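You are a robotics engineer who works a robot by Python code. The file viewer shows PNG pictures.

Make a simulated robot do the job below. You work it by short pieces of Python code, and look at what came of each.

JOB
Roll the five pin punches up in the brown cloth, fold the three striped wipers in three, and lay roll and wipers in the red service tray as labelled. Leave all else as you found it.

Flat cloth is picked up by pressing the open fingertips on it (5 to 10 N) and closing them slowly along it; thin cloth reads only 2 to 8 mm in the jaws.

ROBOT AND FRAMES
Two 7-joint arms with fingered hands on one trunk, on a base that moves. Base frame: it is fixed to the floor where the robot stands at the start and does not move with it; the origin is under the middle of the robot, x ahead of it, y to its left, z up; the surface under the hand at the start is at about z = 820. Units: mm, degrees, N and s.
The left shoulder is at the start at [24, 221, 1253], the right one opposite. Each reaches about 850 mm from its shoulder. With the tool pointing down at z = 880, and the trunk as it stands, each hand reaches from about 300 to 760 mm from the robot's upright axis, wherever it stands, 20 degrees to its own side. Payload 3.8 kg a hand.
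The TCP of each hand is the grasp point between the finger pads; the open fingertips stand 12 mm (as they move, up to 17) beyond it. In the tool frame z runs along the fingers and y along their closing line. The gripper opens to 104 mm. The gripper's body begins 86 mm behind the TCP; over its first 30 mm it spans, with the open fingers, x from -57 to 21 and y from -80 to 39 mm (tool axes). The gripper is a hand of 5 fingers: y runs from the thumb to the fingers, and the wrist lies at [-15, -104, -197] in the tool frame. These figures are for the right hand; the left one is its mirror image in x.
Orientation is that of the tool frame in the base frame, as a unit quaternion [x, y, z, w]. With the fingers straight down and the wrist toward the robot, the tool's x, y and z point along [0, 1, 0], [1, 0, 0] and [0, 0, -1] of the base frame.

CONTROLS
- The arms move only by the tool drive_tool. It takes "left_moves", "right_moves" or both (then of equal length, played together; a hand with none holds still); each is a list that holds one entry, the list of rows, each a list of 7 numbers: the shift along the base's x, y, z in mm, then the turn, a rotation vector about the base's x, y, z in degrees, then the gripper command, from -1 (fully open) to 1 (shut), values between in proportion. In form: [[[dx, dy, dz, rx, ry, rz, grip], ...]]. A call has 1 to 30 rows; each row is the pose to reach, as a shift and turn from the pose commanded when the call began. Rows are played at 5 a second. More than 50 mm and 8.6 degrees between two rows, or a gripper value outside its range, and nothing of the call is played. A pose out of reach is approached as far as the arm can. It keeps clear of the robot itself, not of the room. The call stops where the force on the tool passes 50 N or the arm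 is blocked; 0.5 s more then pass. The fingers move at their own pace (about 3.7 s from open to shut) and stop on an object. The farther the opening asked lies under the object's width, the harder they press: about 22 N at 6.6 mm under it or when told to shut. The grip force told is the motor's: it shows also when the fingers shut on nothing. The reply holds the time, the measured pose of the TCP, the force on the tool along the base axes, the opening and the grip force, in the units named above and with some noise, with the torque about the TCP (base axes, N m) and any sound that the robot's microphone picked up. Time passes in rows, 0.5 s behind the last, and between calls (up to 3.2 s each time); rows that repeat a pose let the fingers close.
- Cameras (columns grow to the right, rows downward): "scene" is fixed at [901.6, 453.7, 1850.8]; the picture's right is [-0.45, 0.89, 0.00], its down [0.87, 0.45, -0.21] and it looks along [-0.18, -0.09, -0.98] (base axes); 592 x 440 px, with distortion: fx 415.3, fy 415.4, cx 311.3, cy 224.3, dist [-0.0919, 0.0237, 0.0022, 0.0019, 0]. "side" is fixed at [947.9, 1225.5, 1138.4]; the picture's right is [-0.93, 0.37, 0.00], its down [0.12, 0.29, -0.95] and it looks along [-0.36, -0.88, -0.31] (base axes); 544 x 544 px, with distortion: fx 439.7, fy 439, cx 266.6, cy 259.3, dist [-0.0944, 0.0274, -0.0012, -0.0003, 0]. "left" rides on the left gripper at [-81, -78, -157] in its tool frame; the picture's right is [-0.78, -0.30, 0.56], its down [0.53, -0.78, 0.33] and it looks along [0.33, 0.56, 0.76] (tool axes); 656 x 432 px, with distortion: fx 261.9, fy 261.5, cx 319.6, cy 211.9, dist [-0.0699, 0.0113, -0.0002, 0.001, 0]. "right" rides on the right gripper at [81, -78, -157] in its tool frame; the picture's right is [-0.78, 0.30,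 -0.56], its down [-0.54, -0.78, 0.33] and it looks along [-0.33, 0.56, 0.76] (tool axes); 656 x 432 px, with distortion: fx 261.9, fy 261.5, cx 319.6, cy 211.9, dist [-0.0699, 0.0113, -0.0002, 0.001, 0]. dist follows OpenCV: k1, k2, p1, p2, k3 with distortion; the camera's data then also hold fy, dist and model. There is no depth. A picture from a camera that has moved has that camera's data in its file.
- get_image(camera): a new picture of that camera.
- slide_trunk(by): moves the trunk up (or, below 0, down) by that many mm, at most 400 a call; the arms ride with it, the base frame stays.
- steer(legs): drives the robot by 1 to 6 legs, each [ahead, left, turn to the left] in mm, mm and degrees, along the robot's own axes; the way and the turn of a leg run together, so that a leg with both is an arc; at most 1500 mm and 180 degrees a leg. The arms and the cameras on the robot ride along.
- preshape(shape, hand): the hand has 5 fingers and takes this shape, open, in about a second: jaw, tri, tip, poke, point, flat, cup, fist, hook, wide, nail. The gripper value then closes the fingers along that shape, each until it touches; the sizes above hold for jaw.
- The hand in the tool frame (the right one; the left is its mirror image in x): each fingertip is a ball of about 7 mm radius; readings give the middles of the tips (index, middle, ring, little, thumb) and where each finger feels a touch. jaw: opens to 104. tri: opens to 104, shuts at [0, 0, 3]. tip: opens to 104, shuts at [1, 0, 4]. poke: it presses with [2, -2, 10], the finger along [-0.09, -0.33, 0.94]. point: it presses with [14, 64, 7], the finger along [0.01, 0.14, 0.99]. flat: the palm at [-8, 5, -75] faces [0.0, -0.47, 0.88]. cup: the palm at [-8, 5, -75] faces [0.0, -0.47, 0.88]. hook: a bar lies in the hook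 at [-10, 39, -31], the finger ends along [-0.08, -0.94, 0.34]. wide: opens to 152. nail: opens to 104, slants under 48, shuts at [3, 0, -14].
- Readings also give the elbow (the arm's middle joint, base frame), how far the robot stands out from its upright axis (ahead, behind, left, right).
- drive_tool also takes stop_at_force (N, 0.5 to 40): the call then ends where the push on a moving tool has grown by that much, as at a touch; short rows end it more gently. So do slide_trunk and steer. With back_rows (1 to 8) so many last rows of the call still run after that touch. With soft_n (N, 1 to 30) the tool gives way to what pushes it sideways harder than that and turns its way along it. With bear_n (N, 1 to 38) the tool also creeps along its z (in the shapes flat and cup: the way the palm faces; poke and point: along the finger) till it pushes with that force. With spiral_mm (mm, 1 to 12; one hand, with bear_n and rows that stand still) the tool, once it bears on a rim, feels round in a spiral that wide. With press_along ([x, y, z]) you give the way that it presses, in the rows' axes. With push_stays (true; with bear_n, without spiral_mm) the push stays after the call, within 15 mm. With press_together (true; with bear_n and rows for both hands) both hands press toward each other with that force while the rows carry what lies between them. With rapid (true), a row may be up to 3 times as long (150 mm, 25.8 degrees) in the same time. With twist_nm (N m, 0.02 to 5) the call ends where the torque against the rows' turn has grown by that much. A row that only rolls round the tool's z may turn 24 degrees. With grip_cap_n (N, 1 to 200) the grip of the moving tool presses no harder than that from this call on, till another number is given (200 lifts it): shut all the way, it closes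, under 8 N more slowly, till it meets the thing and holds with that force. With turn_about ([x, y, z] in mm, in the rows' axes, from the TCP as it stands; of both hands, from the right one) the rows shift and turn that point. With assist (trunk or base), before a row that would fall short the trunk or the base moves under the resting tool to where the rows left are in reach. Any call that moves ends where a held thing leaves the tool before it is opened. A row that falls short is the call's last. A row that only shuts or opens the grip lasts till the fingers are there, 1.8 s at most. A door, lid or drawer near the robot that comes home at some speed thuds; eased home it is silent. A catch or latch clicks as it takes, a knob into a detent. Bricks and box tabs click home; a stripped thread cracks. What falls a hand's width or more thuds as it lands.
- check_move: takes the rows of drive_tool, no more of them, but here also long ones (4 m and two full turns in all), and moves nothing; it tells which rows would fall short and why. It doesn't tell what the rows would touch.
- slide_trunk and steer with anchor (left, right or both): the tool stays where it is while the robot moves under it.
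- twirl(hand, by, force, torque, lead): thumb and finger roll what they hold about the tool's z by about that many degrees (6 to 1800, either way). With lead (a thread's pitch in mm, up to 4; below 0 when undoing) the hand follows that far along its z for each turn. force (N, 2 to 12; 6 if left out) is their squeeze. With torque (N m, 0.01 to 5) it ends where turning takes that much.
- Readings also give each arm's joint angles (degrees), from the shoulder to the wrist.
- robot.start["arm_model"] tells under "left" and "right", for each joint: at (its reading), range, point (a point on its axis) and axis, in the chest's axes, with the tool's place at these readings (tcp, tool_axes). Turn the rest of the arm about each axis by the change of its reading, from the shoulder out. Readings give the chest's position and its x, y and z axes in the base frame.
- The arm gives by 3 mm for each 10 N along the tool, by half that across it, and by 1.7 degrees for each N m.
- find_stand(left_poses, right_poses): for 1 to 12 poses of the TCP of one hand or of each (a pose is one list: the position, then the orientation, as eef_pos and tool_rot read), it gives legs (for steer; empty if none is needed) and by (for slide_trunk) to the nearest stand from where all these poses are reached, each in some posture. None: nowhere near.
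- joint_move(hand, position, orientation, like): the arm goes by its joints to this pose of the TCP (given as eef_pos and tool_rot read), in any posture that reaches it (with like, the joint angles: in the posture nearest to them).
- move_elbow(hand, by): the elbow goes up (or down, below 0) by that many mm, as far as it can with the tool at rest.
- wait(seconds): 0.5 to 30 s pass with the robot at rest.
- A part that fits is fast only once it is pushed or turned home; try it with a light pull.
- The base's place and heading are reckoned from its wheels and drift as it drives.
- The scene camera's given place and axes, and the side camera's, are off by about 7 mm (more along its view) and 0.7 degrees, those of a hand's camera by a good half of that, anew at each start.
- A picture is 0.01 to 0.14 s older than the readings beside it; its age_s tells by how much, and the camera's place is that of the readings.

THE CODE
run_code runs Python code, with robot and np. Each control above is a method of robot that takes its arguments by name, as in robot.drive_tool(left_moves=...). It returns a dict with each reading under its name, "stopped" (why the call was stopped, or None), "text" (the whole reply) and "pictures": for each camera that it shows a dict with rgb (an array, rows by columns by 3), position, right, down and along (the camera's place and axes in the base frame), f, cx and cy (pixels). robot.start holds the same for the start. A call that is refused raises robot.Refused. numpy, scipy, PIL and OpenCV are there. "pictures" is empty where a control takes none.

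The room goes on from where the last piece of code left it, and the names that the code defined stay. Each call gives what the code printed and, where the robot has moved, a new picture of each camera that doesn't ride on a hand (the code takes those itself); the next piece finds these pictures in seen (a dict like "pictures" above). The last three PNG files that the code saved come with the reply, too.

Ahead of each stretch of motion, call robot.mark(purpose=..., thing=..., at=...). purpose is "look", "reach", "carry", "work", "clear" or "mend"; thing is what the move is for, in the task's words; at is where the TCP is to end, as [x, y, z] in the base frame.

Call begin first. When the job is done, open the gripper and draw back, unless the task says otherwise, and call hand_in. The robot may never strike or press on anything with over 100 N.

Request:
begin()

```text
The code runs in /workdir/runs/start0.
clock: 0.0
left_eef_pos: [361.8, 396.0, 975.3]
left_tool_rot: [0.708, 0.706, -0.004, -0.003]
left_wrist_force: [0.0, 0.0, 0.0]
left_ft_torque: [0.0, 0.0, 0.0]
left_opening: 103.7
left_grasp_force: 0.1
left_shape: jaw
left_fingertips: [[-5.5, 57.5, 3.2], [10.8, 58.7, 4.1], [28.0, 60.0, -0.7], [42.7, 55.9, -19.0], [-0.1, -59.7, 2.3]]
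left_joint angles: [-13.4, 28.2, 33.3, 131.0, 42.7, -88.2, -3.2]
left_elbow: [-22.0, 373.0, 1005.9]
right_eef_pos: [533.7, 12.2, 1024.4]
right_tool_rot: [0.706, 0.708, -0.002, -0.002]
right_wrist_force: [0.0, 0.0, 0.0]
right_ft_torque: [0.0, 0.0, 0.0]
right_opening: 103.7
right_grasp_force: 0.0
right_shape: jaw
right_fingertips: [[6.0, 57.3, 3.1], [-10.5, 59.1, 3.9], [-27.0, 59.0, -0.5], [-43.1, 57.2, -18.9], [-0.1, -59.3, 2.2]]
right_joint angles: [69.6, 19.4, -68.5, 95.2, -145.0, 89.5, -115.4]
right_elbow: [290.2, -292.0, 1151.0]
trunk travel left (down, up): [-325.0, 131.0]
robot x, y, heading: [0.4, 2.8, -0.2]
stands out: [610.0, 320.0, 460.0, 360.0]
chest position: [-16.1, 0.1, 1254.2]
chest axes: [[0.9989, 0.0, -0.0471], [0.0, 1.0, -0.0001], [0.0471, 0.0001, 0.9989]]
at 0 s; pictures: scene, side
```

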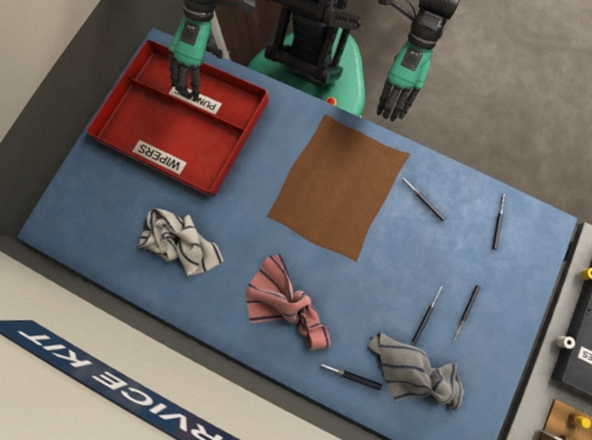

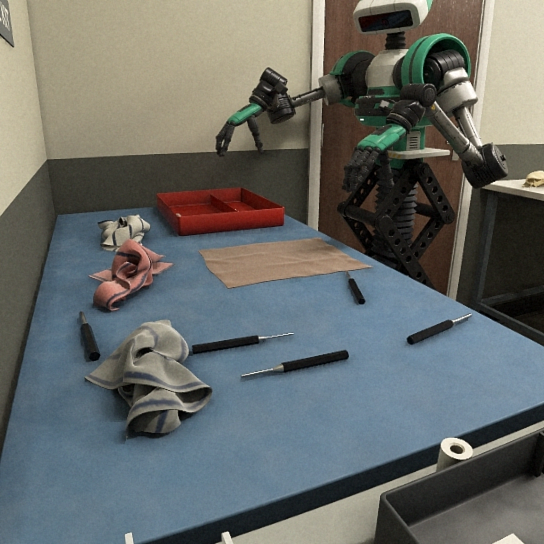

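```python
import numpy as np, cv2, json
from PIL import Image
print(robot.start.keys())
for k,v in robot.start.items():
    if k not in('pictures','text'): print(k, v)
print({k:{kk:(vv if kk!='rgb' else vv.shape) for kk,vv in v.items()} for k,v in robot.start['pictures'].items()})
print([m for m in dir(robot) if not m.startswith('_')])
def save(im,name,s=1,crop=None):
    a=im
    if crop is not None:
        a=a[crop[1]:crop[3],crop[0]:crop[2]]
    if s!=1: a=cv2.resize(a,None,fx=s,fy=s,interpolation=cv2.INTER_CUBIC)
    Image.fromarray(a).save(name)
P=robot.start['pictures']
save(P['scene']['rgb'],'scene.png',2.5)
L=robot.get_image(camera='left'); R=robot.get_image(camera='right')
print(L.keys())
save(L['pictures']['left']['rgb'],'left.png',2)
save(R['pictures']['right']['rgb'],'right.png',2)
```

```text
dict_keys(['stopped', 'text', 'clock', 'left_eef_pos', 'left_tool_rot', 'left_wrist_force', 'left_ft_torque', 'left_opening', 'left_grasp_force', 'left_shape', 'left_fingertips', 'left_joint angles', 'left_elbow', 'right_eef_pos', 'right_tool_rot', 'right_wrist_force', 'right_ft_torque', 'right_opening', 'right_grasp_force', 'right_shape', 'right_fingertips', 'right_joint angles', 'right_elbow', 'trunk travel left (down, up)', 'robot x, y, heading', 'stands out', 'chest position', 'chest axes', 'pictures', 'arm_model'])
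stopped None
clock 0.0
left_eef_pos [361.8, 396.0, 975.3]
left_tool_rot [0.708, 0.706, -0.004, -0.003]
left_wrist_force [0.0, 0.0, 0.0]
left_ft_torque [0.0, 0.0, 0.0]
left_opening 103.7
left_grasp_force 0.1
left_shape jaw
left_fingertips [[-5.5, 57.5, 3.2], [10.8, 58.7, 4.1], [28.0, 60.0, -0.7], [42.7, 55.9, -19.0], [-0.1, -59.7, 2.3]]
left_joint angles [-13.4, 28.2, 33.3, 131.0, 42.7, -88.2, -3.2]
left_elbow [-22.0, 373.0, 1005.9]
right_eef_pos [533.7, 12.2, 1024.4]
right_tool_rot [0.706, 0.708, -0.002, -0.002]
right_wrist_force [0.0, 0.0, 0.0]
right_ft_torque [0.0, 0.0, 0.0]
right_opening 103.7
right_grasp_force 0.0
right_shape jaw
right_fingertips [[6.0, 57.3, 3.1], [-10.5, 59.1, 3.9], [-27.0, 59.0, -0.5], [-43.1, 57.2, -18.9], [-0.1, -59.3, 2.2]]
right_joint angles [69.6, 19.4, -68.5, 95.2, -145.0, 89.5, -115.4]
right_elbow [290.2, -292.0, 1151.0]
trunk travel left (down, up) [-325.0, 131.0]
robot x, y, heading [0.4, 2.8, -0.2]
stands out [610.0, 320.0, 460.0, 360.0]
chest position [-16.1, 0.1, 1254.2]
chest axes [[0.9989, 0.0, -0.0471], [0.0, 1.0, -0.0001], [0.0471, 0.0001, 0.9989]]
arm_model {'left': {'at': [-13.42, 28.15, 33.31, 131.03, 42.67, -88.23, -3.18], 'range': [[-66.0, 170.0], [-23.0, 147.0], [-147.0, 147.0], [2.0, 144.0], [-164.0, 164.0], [-115.0, 115.0], [-172.0, 172.0]], 'point': [[39.8, 152.0, 0.3], [39.8, 221.0, 0.3], [21.9, 262.3, -74.9], [5.9, 373.1, -248.4], [101.5, 398.9, -202.8], [278.3, 411.3, -67.4], [313.1, 411.2, -110.0]], 'axis': [[0.0, -1.0, -0.0001], [0.9727, 0.0, -0.2319], [0.2045, -0.4719, 0.8576], [0.4428, -0.7368, -0.511], [-0.7928, -0.0555, -0.6069], [0.0417, -0.9984, 0.0369], [-0.6323, 0.0022, 0.7747]], 'slides': [False, False, False, False, False, False, False], 'tcp': [390.3, 395.8, -260.4], 'tool_axes': [[0.0012, 1.0, -0.0018], [0.9992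, -0.0012, 0.0387], [0.0387, -0.0018, -0.9992]]}, 'right': {'at': [69.63, 19.39, -68.49, 95.21, -144.96, 89.49, -115.43], 'range': [[-66.0, 170.0], [-23.0, 147.0], [-147.0, 147.0], [2.0, 144.0], [-164.0, 164.0], [-115.0, 115.0], [-172.0, 172.0]], 'point': [[39.8, -152.2, 0.2], [39.8, -221.2, 0.2], [117.3, -250.3, -28.5], [310.4, -292.2, -88.6], [372.7, -204.8, -69.8], [447.5, -3.1, -10.7], [482.4, -3.1, -53.2]], 'axis': [[0.0, -1.0, -0.0001], [-0.3479, 0.0001, -0.9375], [0.8843, -0.332, -0.3282], [0.2095, -0.346, 0.9145], [0.3351, 0.9041, 0.2652], [-0.6989, 0.4273, -0.5735], [0.6347, 0.0013, -0.7727]], 'slides': [False, False, False, False, False, False, False], 'tcp': [560.0, 12.1, -203.4], 'tool_axes': [[-0.0026, 1.0, -0.0005], [0.9991, 0.0026, 0.0419], [0.0419, -0.0004, -0.9991]]}}
{'scene': {'position': array([ 901.6,  453.7, 1850.8]), 'right': array([-0.4549,  0.8905,  0.    ]), 'down': array([ 0.8711,  0.445 , -0.2076]), 'along': array([-0.1849, -0.0944, -0.9782]), 'f': 415.3, 'cx': 311.3, 'cy': 224.3, 'fy': 415.4, 'dist': array([-0.0919,  0.0237,  0.0022,  0.0019,  0.    ]), 'model': 'radial', 'age_s': 0.053, 'rgb': (440, 592, 3)}, 'right': {'position': array([ 456.8,   94. , 1182.9]), 'right': array([ 0.3007, -0.7746,  0.5563]), 'down': array([-0.7771, -0.5372, -0.3279]), 'along': array([ 0.5529, -0.3337, -0.7635]), 'f': 261.9, 'cx': 319.6, 'cy': 211.9, 'fy': 261.5, 'dist': array([-0.0699,  0.0113, -0.0002,  0.001 ,  0.    ]), 'model': 'radial', 'age_s': 0.051, 'rgb': (432, 656, 3)}, 'left': {'position': array([ 284.1,  315.6, 1132.8]), 'right': array([-0.3017, -0.7771, -0.5524]), 'down': array([-0.7787,  0.5351, -0.3275]), 'along': array([ 0.5501,  0.3313, -0.7666]), 'f': 261.9, 'cx': 319.6, 'cy': 211.9, 'fy': 261.5, 'dist': array([-0.0699,  0.0113, -0.0002,  0.001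 ,  0.    ]), 'model': 'radial', 'age_s': 0.031, 'rgb': (432, 656, 3)}, 'side': {'position': array([ 947.9, 1225.5, 1138.4]), 'right': array([-0.9272,  0.3746,  0.    ]), 'down': array([ 0.1177,  0.2914, -0.9493]), 'along': array([-0.3556, -0.8802, -0.3143]), 'f': 439.7, 'cx': 266.6, 'cy': 259.3, 'fy': 439.0, 'dist': array([-0.0944,  0.0274, -0.0012, -0.0003,  0.    ]), 'model': 'radial', 'age_s': 0.05, 'rgb': (544, 544, 3)}}
['Refused', 'start']
dict_keys(['stopped', 'text', 'taken', 'pictures'])
at 0 s; pictures: scene.png, left.png, right.png
```

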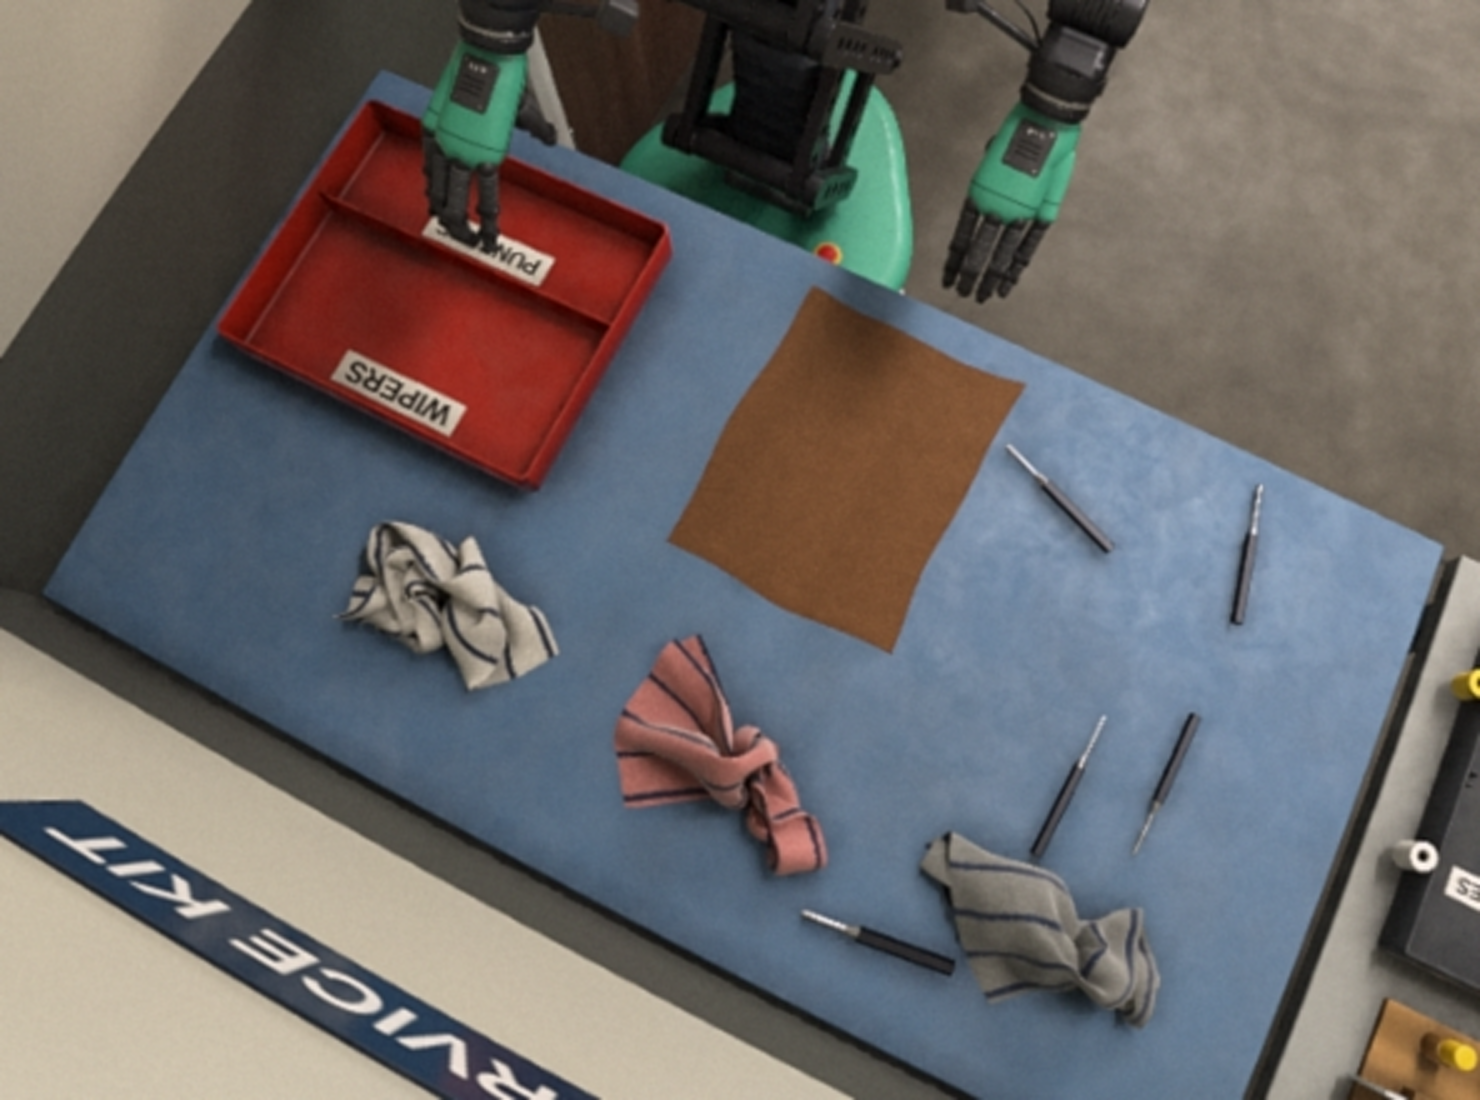

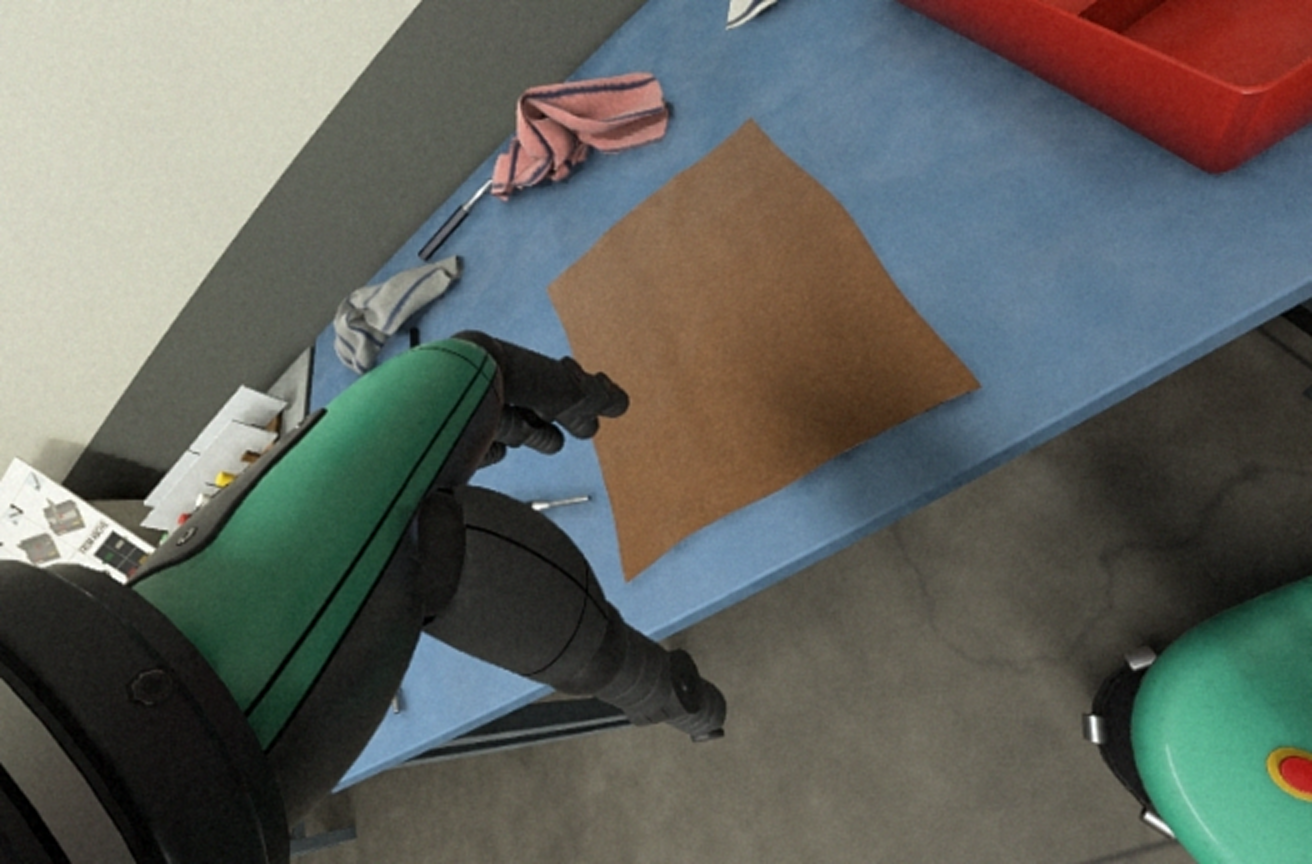

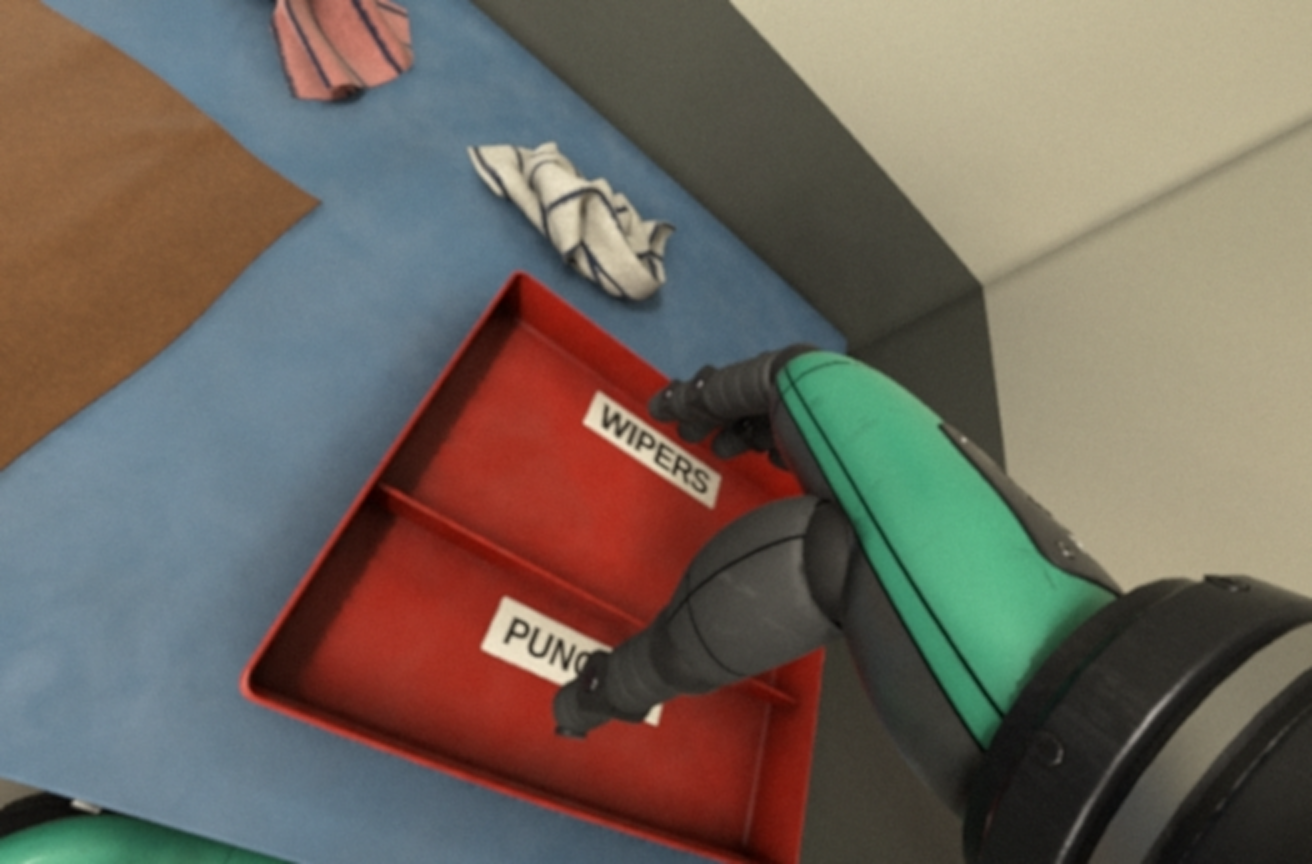

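```python
def cam_R(c): return np.array([c['right'],c['down'],c['along']],float)
def proj(c,X):
    X=np.asarray(X,float); sh=X.shape[:-1]
    Xc=(X.reshape(-1,3)-c['position'])@cam_R(c).T
    z=np.where(Xc[:,2]>1e-3,Xc[:,2],1e-3)
    x=Xc[:,0]/z; y=Xc[:,1]/z
    k1,k2,p1,p2,k3=c['dist']; r2=x*x+y*y
    rad=1+k1*r2+k2*r2*r2+k3*r2**3
    xd=x*rad+2*p1*x*y+p2*(r2+2*x*x); yd=y*rad+p1*(r2+2*y*y)+2*p2*x*y
    uv=np.stack([c['f']*xd+c['cx'],c['fy']*yd+c['cy']],-1)
    uv[(Xc[:,2]<1e-3)|(r2>4)]=-1000
    return uv.reshape(*sh,2)
def ray(c,uv):
    K=np.array([[c['f'],0,c['cx']],[0,c['fy'],c['cy']],[0,0,1]])
    p=cv2.undistortPointsIter(np.array(uv,float).reshape(-1,1,2),K,np.array(c['dist'],float),None,None,(3,50,1e-9)).reshape(-1,2)
    d=np.c_[p,np.ones(len(p))]@cam_R(c)
    return d/np.linalg.norm(d,axis=1,keepdims=True)
def onz(c,uv,z=820):
    d=ray(c,uv); t=(z-c['position'][2])/d[:,2]
    r=c['position']+d*t[:,None]
    return r[0] if np.ndim(uv)==1 else r
def tri(obs):
    A=np.zeros((3,3));b=np.zeros(3)
    for c,uv in obs:
        d=ray(c,uv)[0]; M=np.eye(3)-np.outer(d,d); A+=M; b+=M@c['position']
    X=np.linalg.solve(A,b)
    return X,[np.round(proj(c,X)-uv,1) for c,uv in obs]
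def top(c,xr=(330,1070),yr=(-300,1050),z=820,s=1.0,grid=50,name=None,marks=None):
    # picture: up = +x, left = +y
    xs=np.arange(xr[1],xr[0],-1/s); ys=np.arange(yr[1],yr[0],-1/s)
    X,Y=np.meshgrid(xs,ys,indexing='ij')
    uv=proj(c,np.stack([X,Y,np.full_like(X,z)],-1)).astype(np.float32)
    im=cv2.remap(c['rgb'],uv[...,0],uv[...,1],cv2.INTER_CUBIC)
    if grid:
        ov=im.copy()
        for x in range(int(np.ceil(xr[0]/grid))*grid,int(xr[1]),grid):
            r=int(round((xr[1]-x)*s)); cv2.line(ov,(0,r),(im.shape[1],r),(255,255,0),1)
        for y in range(int(np.ceil(yr[0]/grid))*grid,int(yr[1]),grid):
            q=int(round((yr[1]-y)*s)); cv2.line(ov,(q,0),(q,im.shape[0]),(255,255,0),1)
        im=cv2.addWeighted(im,0.8,ov,0.2,0)
        for x in range(int(np.ceil(xr[0]/grid))*grid,int(xr[1]),grid):
            r=int(round((xr[1]-x)*s)); cv2.putText(im,str(x),(2,r+4),0,0.4,(255,255,255),1,cv2.LINE_AA)
        for y in range(int(np.ceil(yr[0]/grid))*grid,int(yr[1]),grid):
            q=int(round((yr[1]-y)*s)); cv2.putText(im,str(y),(q-12,12),0,0.4,(255,255,255),1,cv2.LINE_AA)
    if marks is not None:
        for m in marks:
            cv2.circle(im,(int(round((yr[1]-m[1])*s)),int(round((xr[1]-m[0])*s))),4,(0,255,0),1,cv2.LINE_AA)
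    if name: Image.fromarray(im).save(name)
    return im
top(P['scene'],name='top.png',s=1.2)
save(P['side']['rgb'],'side.png',2.5)
```

```text
at 0 s; pictures: top.png, side.png
```

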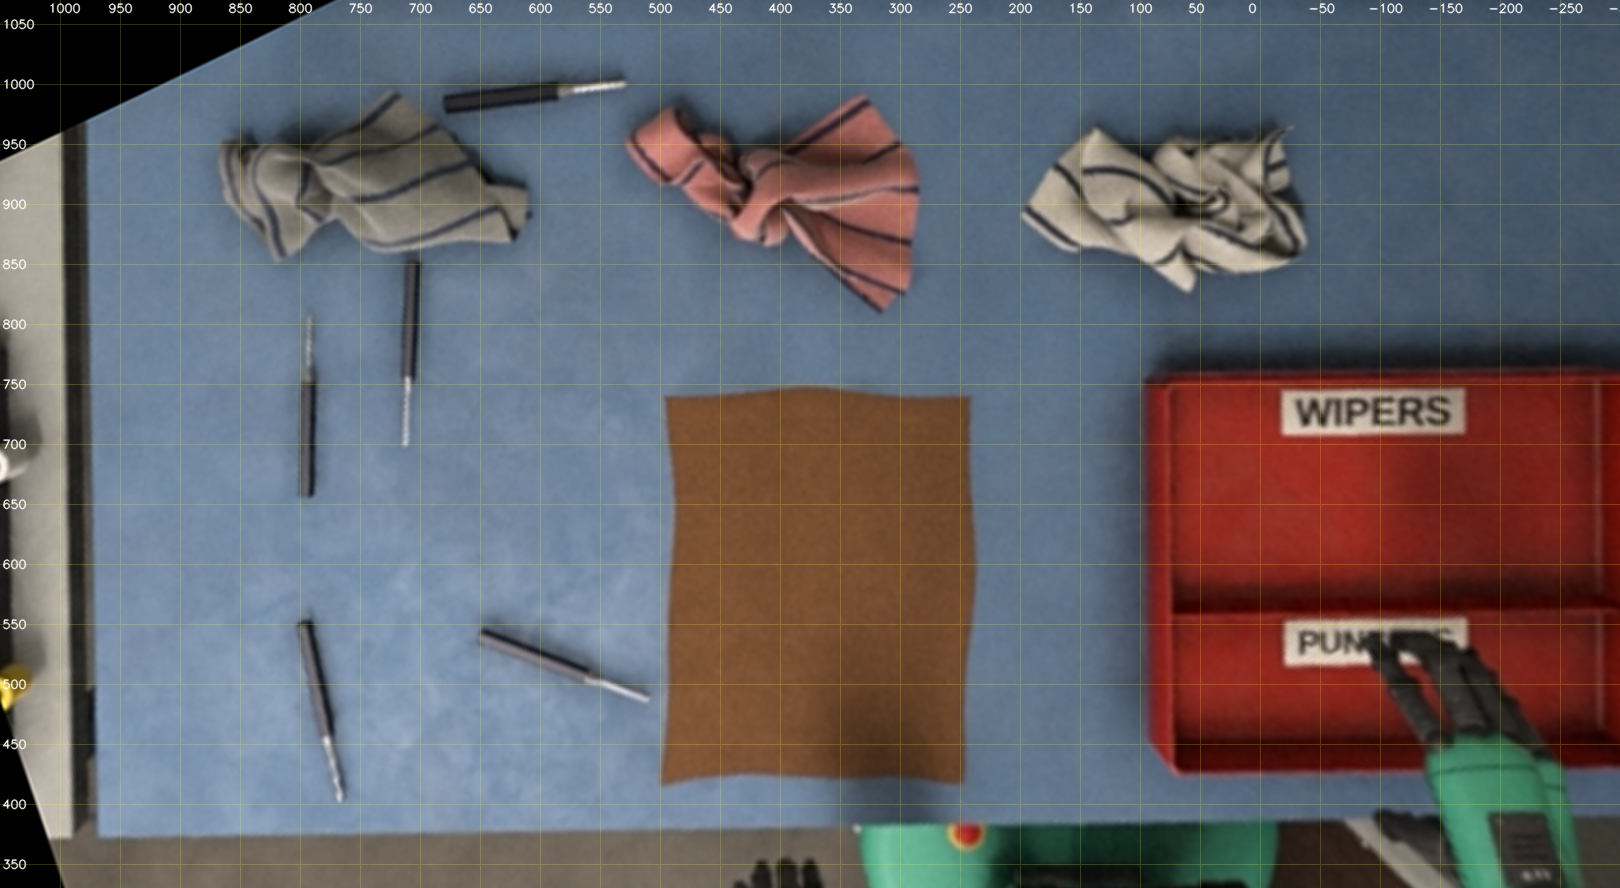

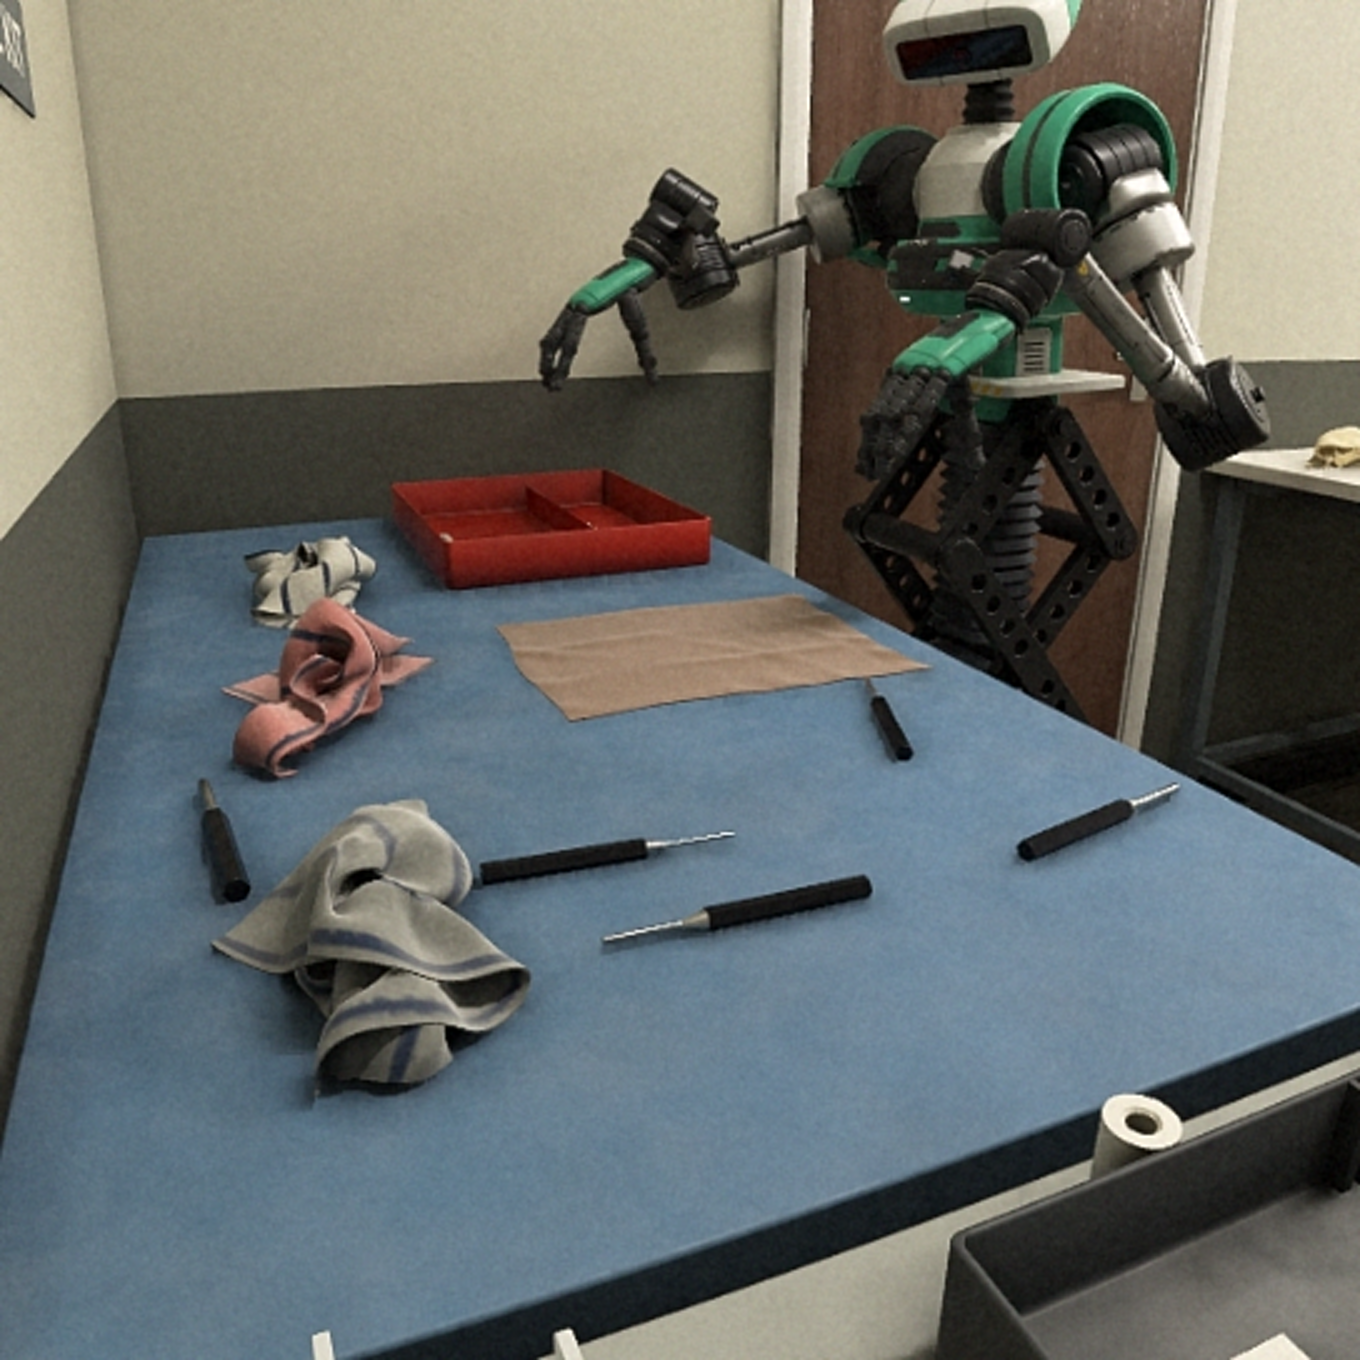

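```python
import time
def grab(cam,n=4):
    cs=[robot.get_image(camera=cam)['pictures'][cam] for _ in range(n)]
    c=dict(cs[-1]); c['rgb']=np.clip(np.mean([k['rgb'].astype(float) for k in cs],0)+.5,0,255).astype(np.uint8)
    return c
t=time.time()
C0={k:grab(k,6) for k in ['scene','side','left','right']}
print(time.time()-t)
top(C0['scene'],xr=(780,1030),yr=(-80,900),z=830,s=1.9,name='a.png')
g=lambda im,ga=0.55:(255*(im/255.)**ga).astype(np.uint8)
save(g(C0['left']['rgb']),'b.png',2.2)
save(g(C0['side']['rgb']),'c.png',5,crop=(300,0,544,330))
```

```text
6.6253156661987305
at 0 s; pictures: a.png, b.png, c.png
```

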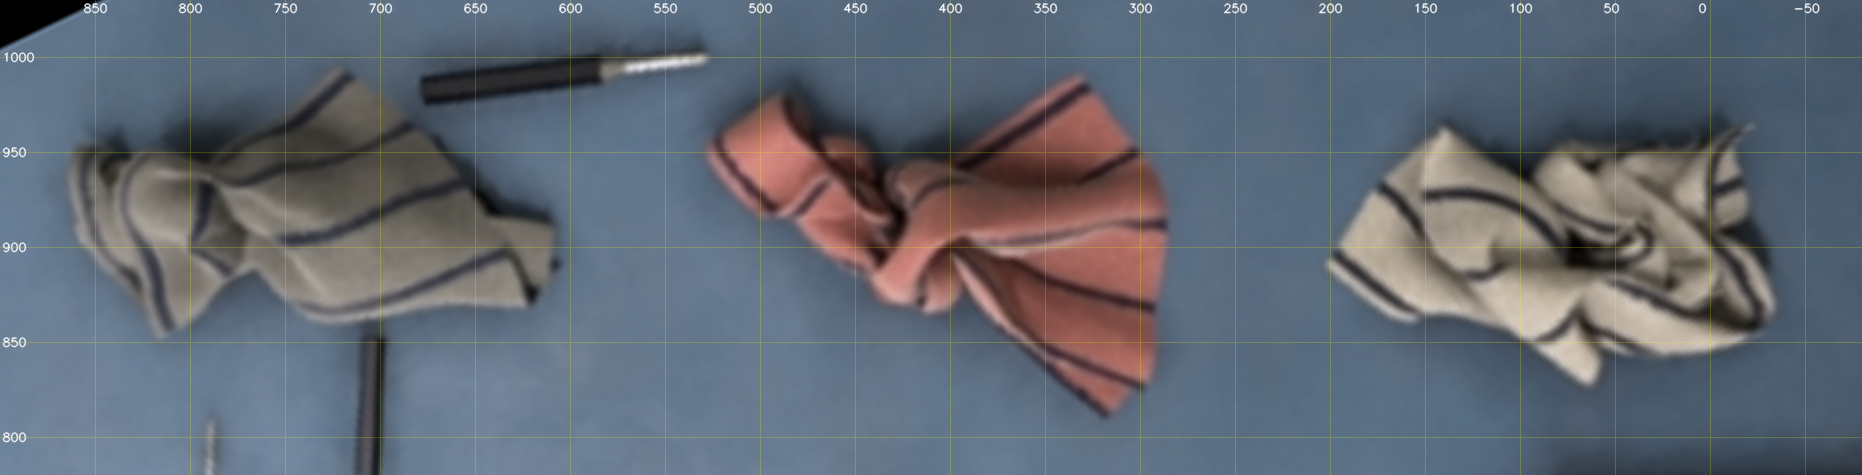

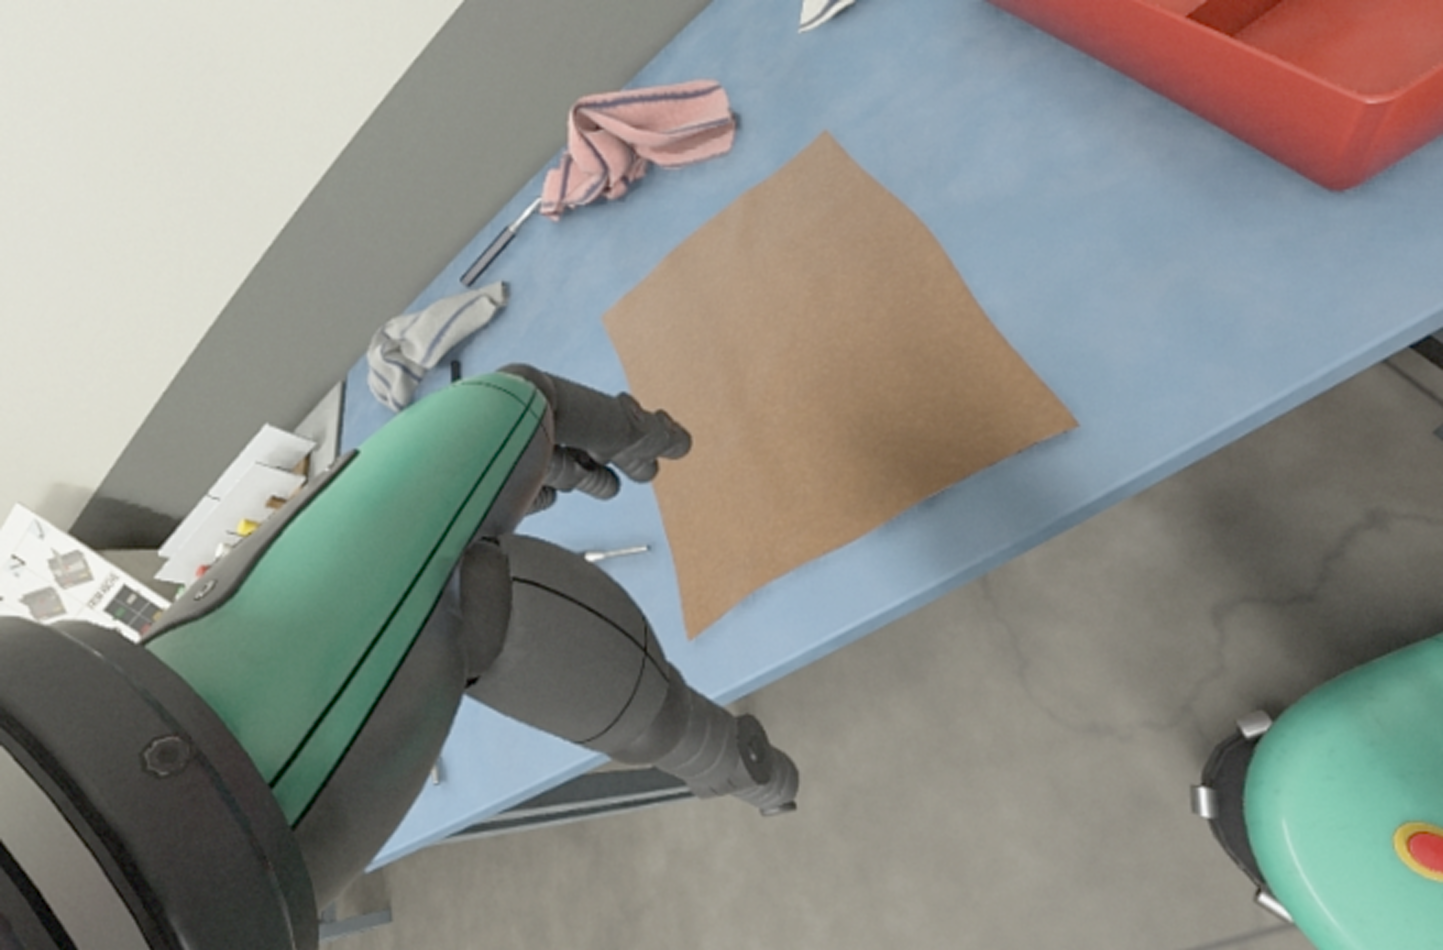

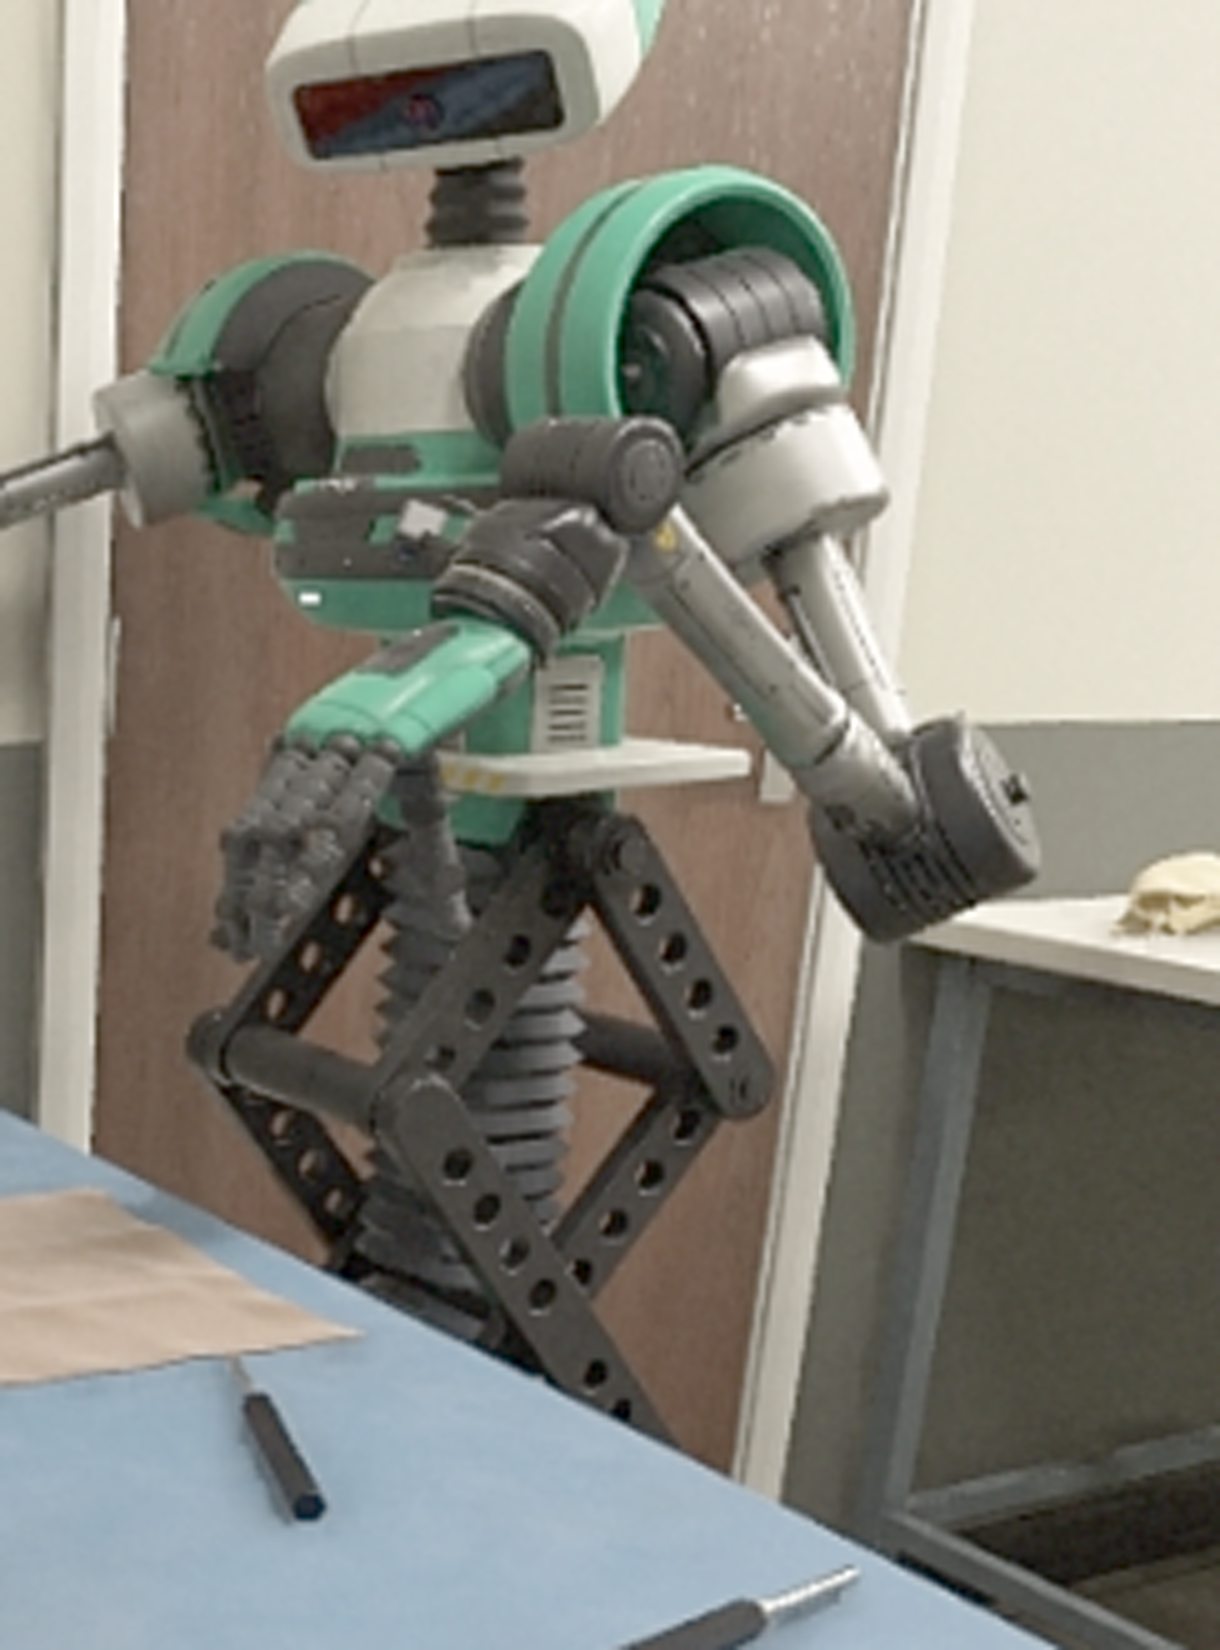

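```python
def montage(items,name,r=12,s=10,cols=6):
    tiles=[]
    for lab,c,uv in items:
        M=np.array([[s,0,-(uv[0]-r)*s],[0,s,-(uv[1]-r)*s]],float)
        t=cv2.warpAffine(c['rgb'],M,(2*r*s,2*r*s),flags=cv2.INTER_CUBIC)
        m=r*s
        for d in (-1,1):
            cv2.line(t,(m+d*6,m),(m+d*20,m),(0,255,0),1); cv2.line(t,(m,m+d*6),(m,m+d*20),(0,255,0),1)
        cv2.putText(t,lab,(3,14),0,0.5,(255,255,0),1,cv2.LINE_AA)
        cv2.rectangle(t,(0,0),(2*m-1,2*m-1),(0,0,0),1)
        tiles.append(t)
    while len(tiles)%cols: tiles.append(np.zeros_like(tiles[0]))
    Image.fromarray(np.vstack([np.hstack(tiles[i:i+cols]) for i in range(0,len(tiles),cols)])).save(name)
f=lambda u,v,s:((u+.5)/s-.5,(v+.5)/s-.5)
obs={
'cNL':{'scene':f(1026,383,2.5),'side':f(935,667,2.5),'left':f(626,583,2)},
'cNR':{'scene':f(814,286,2.5),'side':f(797,594,2.5),'left':f(982,387,2)},
'cFL':{'scene':f(892,655,2.5),'side':f(571,721,2.5),'left':f(547,288,2)},
'cFR':{'scene':f(667,541,2.5),'side':f(497,627,2.5),'left':f(752,118,2),'right':f(322,203,2)},
'p1t':{'scene':f(1008,446,2.5),'side':f(868,680,2.5),'left':f(591,498,2)},
'p1h':{'scene':f(1109,549,2.5),'side':f(906,753,2.5)},
'p2t':{'scene':f(1260,485,2.5),'side':f(1178,787,2.5),'left':f(398,712,2)},
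'p2h':{'scene':f(1237,624,2.5),'side':f(1025,851,2.5)},
'p3t':{'scene':f(1103,716,2.5),'side':f(734,834,2.5)},
'p3h':{'scene':f(1036,854,2.5),'side':f(481,874,2.5),'left':f(414,329,2)},
'p4t':{'scene':f(1134,854,2.5),'side':f(603,940,2.5)},
'p4h':{'scene':f(1195,714,2.5),'side':f(870,885,2.5)},
'p5t':{'scene':f(803,913,2.5),'side':f(205,783,2.5)},
'p5h':{'scene':f(953,967,2.5),'side':f(236,890,2.5),'left':f(423,256,2)},
'tNL':{'scene':f(667,224,2.5),'side':f(709,518,2.5),'left':f(1245,92,2),'right':f(243,685,2)},
'tFL':{'scene':f(536,488,2.5),'side':f(448,541,2.5),'right':f(521,272,2)},
'bFR':{'scene':f(43,594,2.5),'side':f(143,538,2.5),'right':f(846,343,2)},
'wc':{'scene':f(558,656,2.5),'left':f(727,28,2),'right':f(469,147,2)},
}
montage([(k+' '+c,C0[c],uv) for k,o in obs.items() for c,uv in o.items()],'a.png',r=10,s=10,cols=8)
for k,o in obs.items():
    X,e=tri([(C0[c],uv) for c,uv in o.items()]); print(k,X.round(1),[list(x) for x in e])
```

```text
cNL [408.  499.5 826.3] [[np.float64(1.6), np.float64(-3.0)], [np.float64(0.5), np.float64(2.7)], [np.float64(-0.9), np.float64(-6.3)]]
cNR [406.8 248.7 823.1] [[np.float64(1.8), np.float64(-3.8)], [np.float64(-0.1), np.float64(3.3)], [np.float64(-3.5), np.float64(-8.3)]]
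cFL [732.2 495.6 821.2] [[np.float64(0.7), np.float64(-3.4)], [np.float64(-0.9), np.float64(4.9)], [np.float64(-2.7), np.float64(-3.5)]]
cFR [727.5 240.9 819.3] [[np.float64(1.7), np.float64(-4.4)], [np.float64(-0.9), np.float64(4.6)], [np.float64(-2.0), np.float64(-3.4)], [np.float64(2.7), np.float64(-2.4)]]
p1t [481.7 509.6 826.6] [[np.float64(1.0), np.float64(-3.1)], [np.float64(0.1), np.float64(3.5)], [np.float64(-2.0), np.float64(-4.7)]]
p1h [542.5 648.4 834.6] [[np.float64(1.2), np.float64(-0.9)], [np.float64(-2.1), np.float64(0.7)]]
p2t [400.8 762.3 829. ] [[np.float64(0.5), np.float64(-2.5)], [np.float64(0.8), np.float64(2.6)], [np.float64(-0.7), np.float64(-3.6)]]
p2h [556.4 793.9 836.1] [[np.float64(0.5), np.float64(-0.3)], [np.float64(-1.0), np.float64(0.3)]]
p3t [700.1 708.9 834.6] [[np.float64(0.8), np.float64(-0.8)], [np.float64(-1.8), np.float64(0.5)]]
p3h [845.8 701.6 827.1] [[np.float64(-0.3), np.float64(-2.8)], [np.float64(-0.0), np.float64(5.7)], [np.float64(-2.4), np.float64(-2.5)]]
p4t [807.4 788.  836.9] [[np.float64(0.7), np.float64(-0.8)], [np.float64(-2.0), np.float64(0.5)]]
p4h [657.7 790.2 835.2] [[np.float64(0.7), np.float64(-0.6)], [np.float64(-1.6), np.float64(0.5)]]
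p5t [993.2 528.8 838.9] [[np.float64(1.2), np.float64(-2.6)], [np.float64(-4.3), np.float64(0.3)]]
p5h [974.8 673.  827.6] [[np.float64(-0.8), np.float64(-3.6)], [np.float64(-1.5), np.float64(6.3)], [np.float64(-2.8), np.float64(-2.1)]]
tNL [439.   93.7 877. ] [[np.float64(2.8), np.float64(-3.0)], [np.float64(0.0), np.float64(3.1)], [np.float64(2.0), np.float64(-10.8)], [np.float64(4.5), np.float64(-4.1)]]
tFL [746.2 102.3 874.8] [[np.float64(-1.0), np.float64(-6.7)], [np.float64(-1.8), np.float64(4.6)], [np.float64(-0.5), np.float64(-8.4)]]
bFR [1075.7 -332.3  817.2] [[np.float64(1.7), np.float64(-6.3)], [np.float64(-2.1), np.float64(3.9)], [np.float64(2.9), np.float64(-4.0)]]
wc [890.9 197.2 803. ] [[np.float64(0.6), np.float64(-0.8)], [np.float64(-1.6), np.float64(1.8)], [np.float64(2.7), np.float64(0.9)]]
at 0 s; pictures: a.png
```

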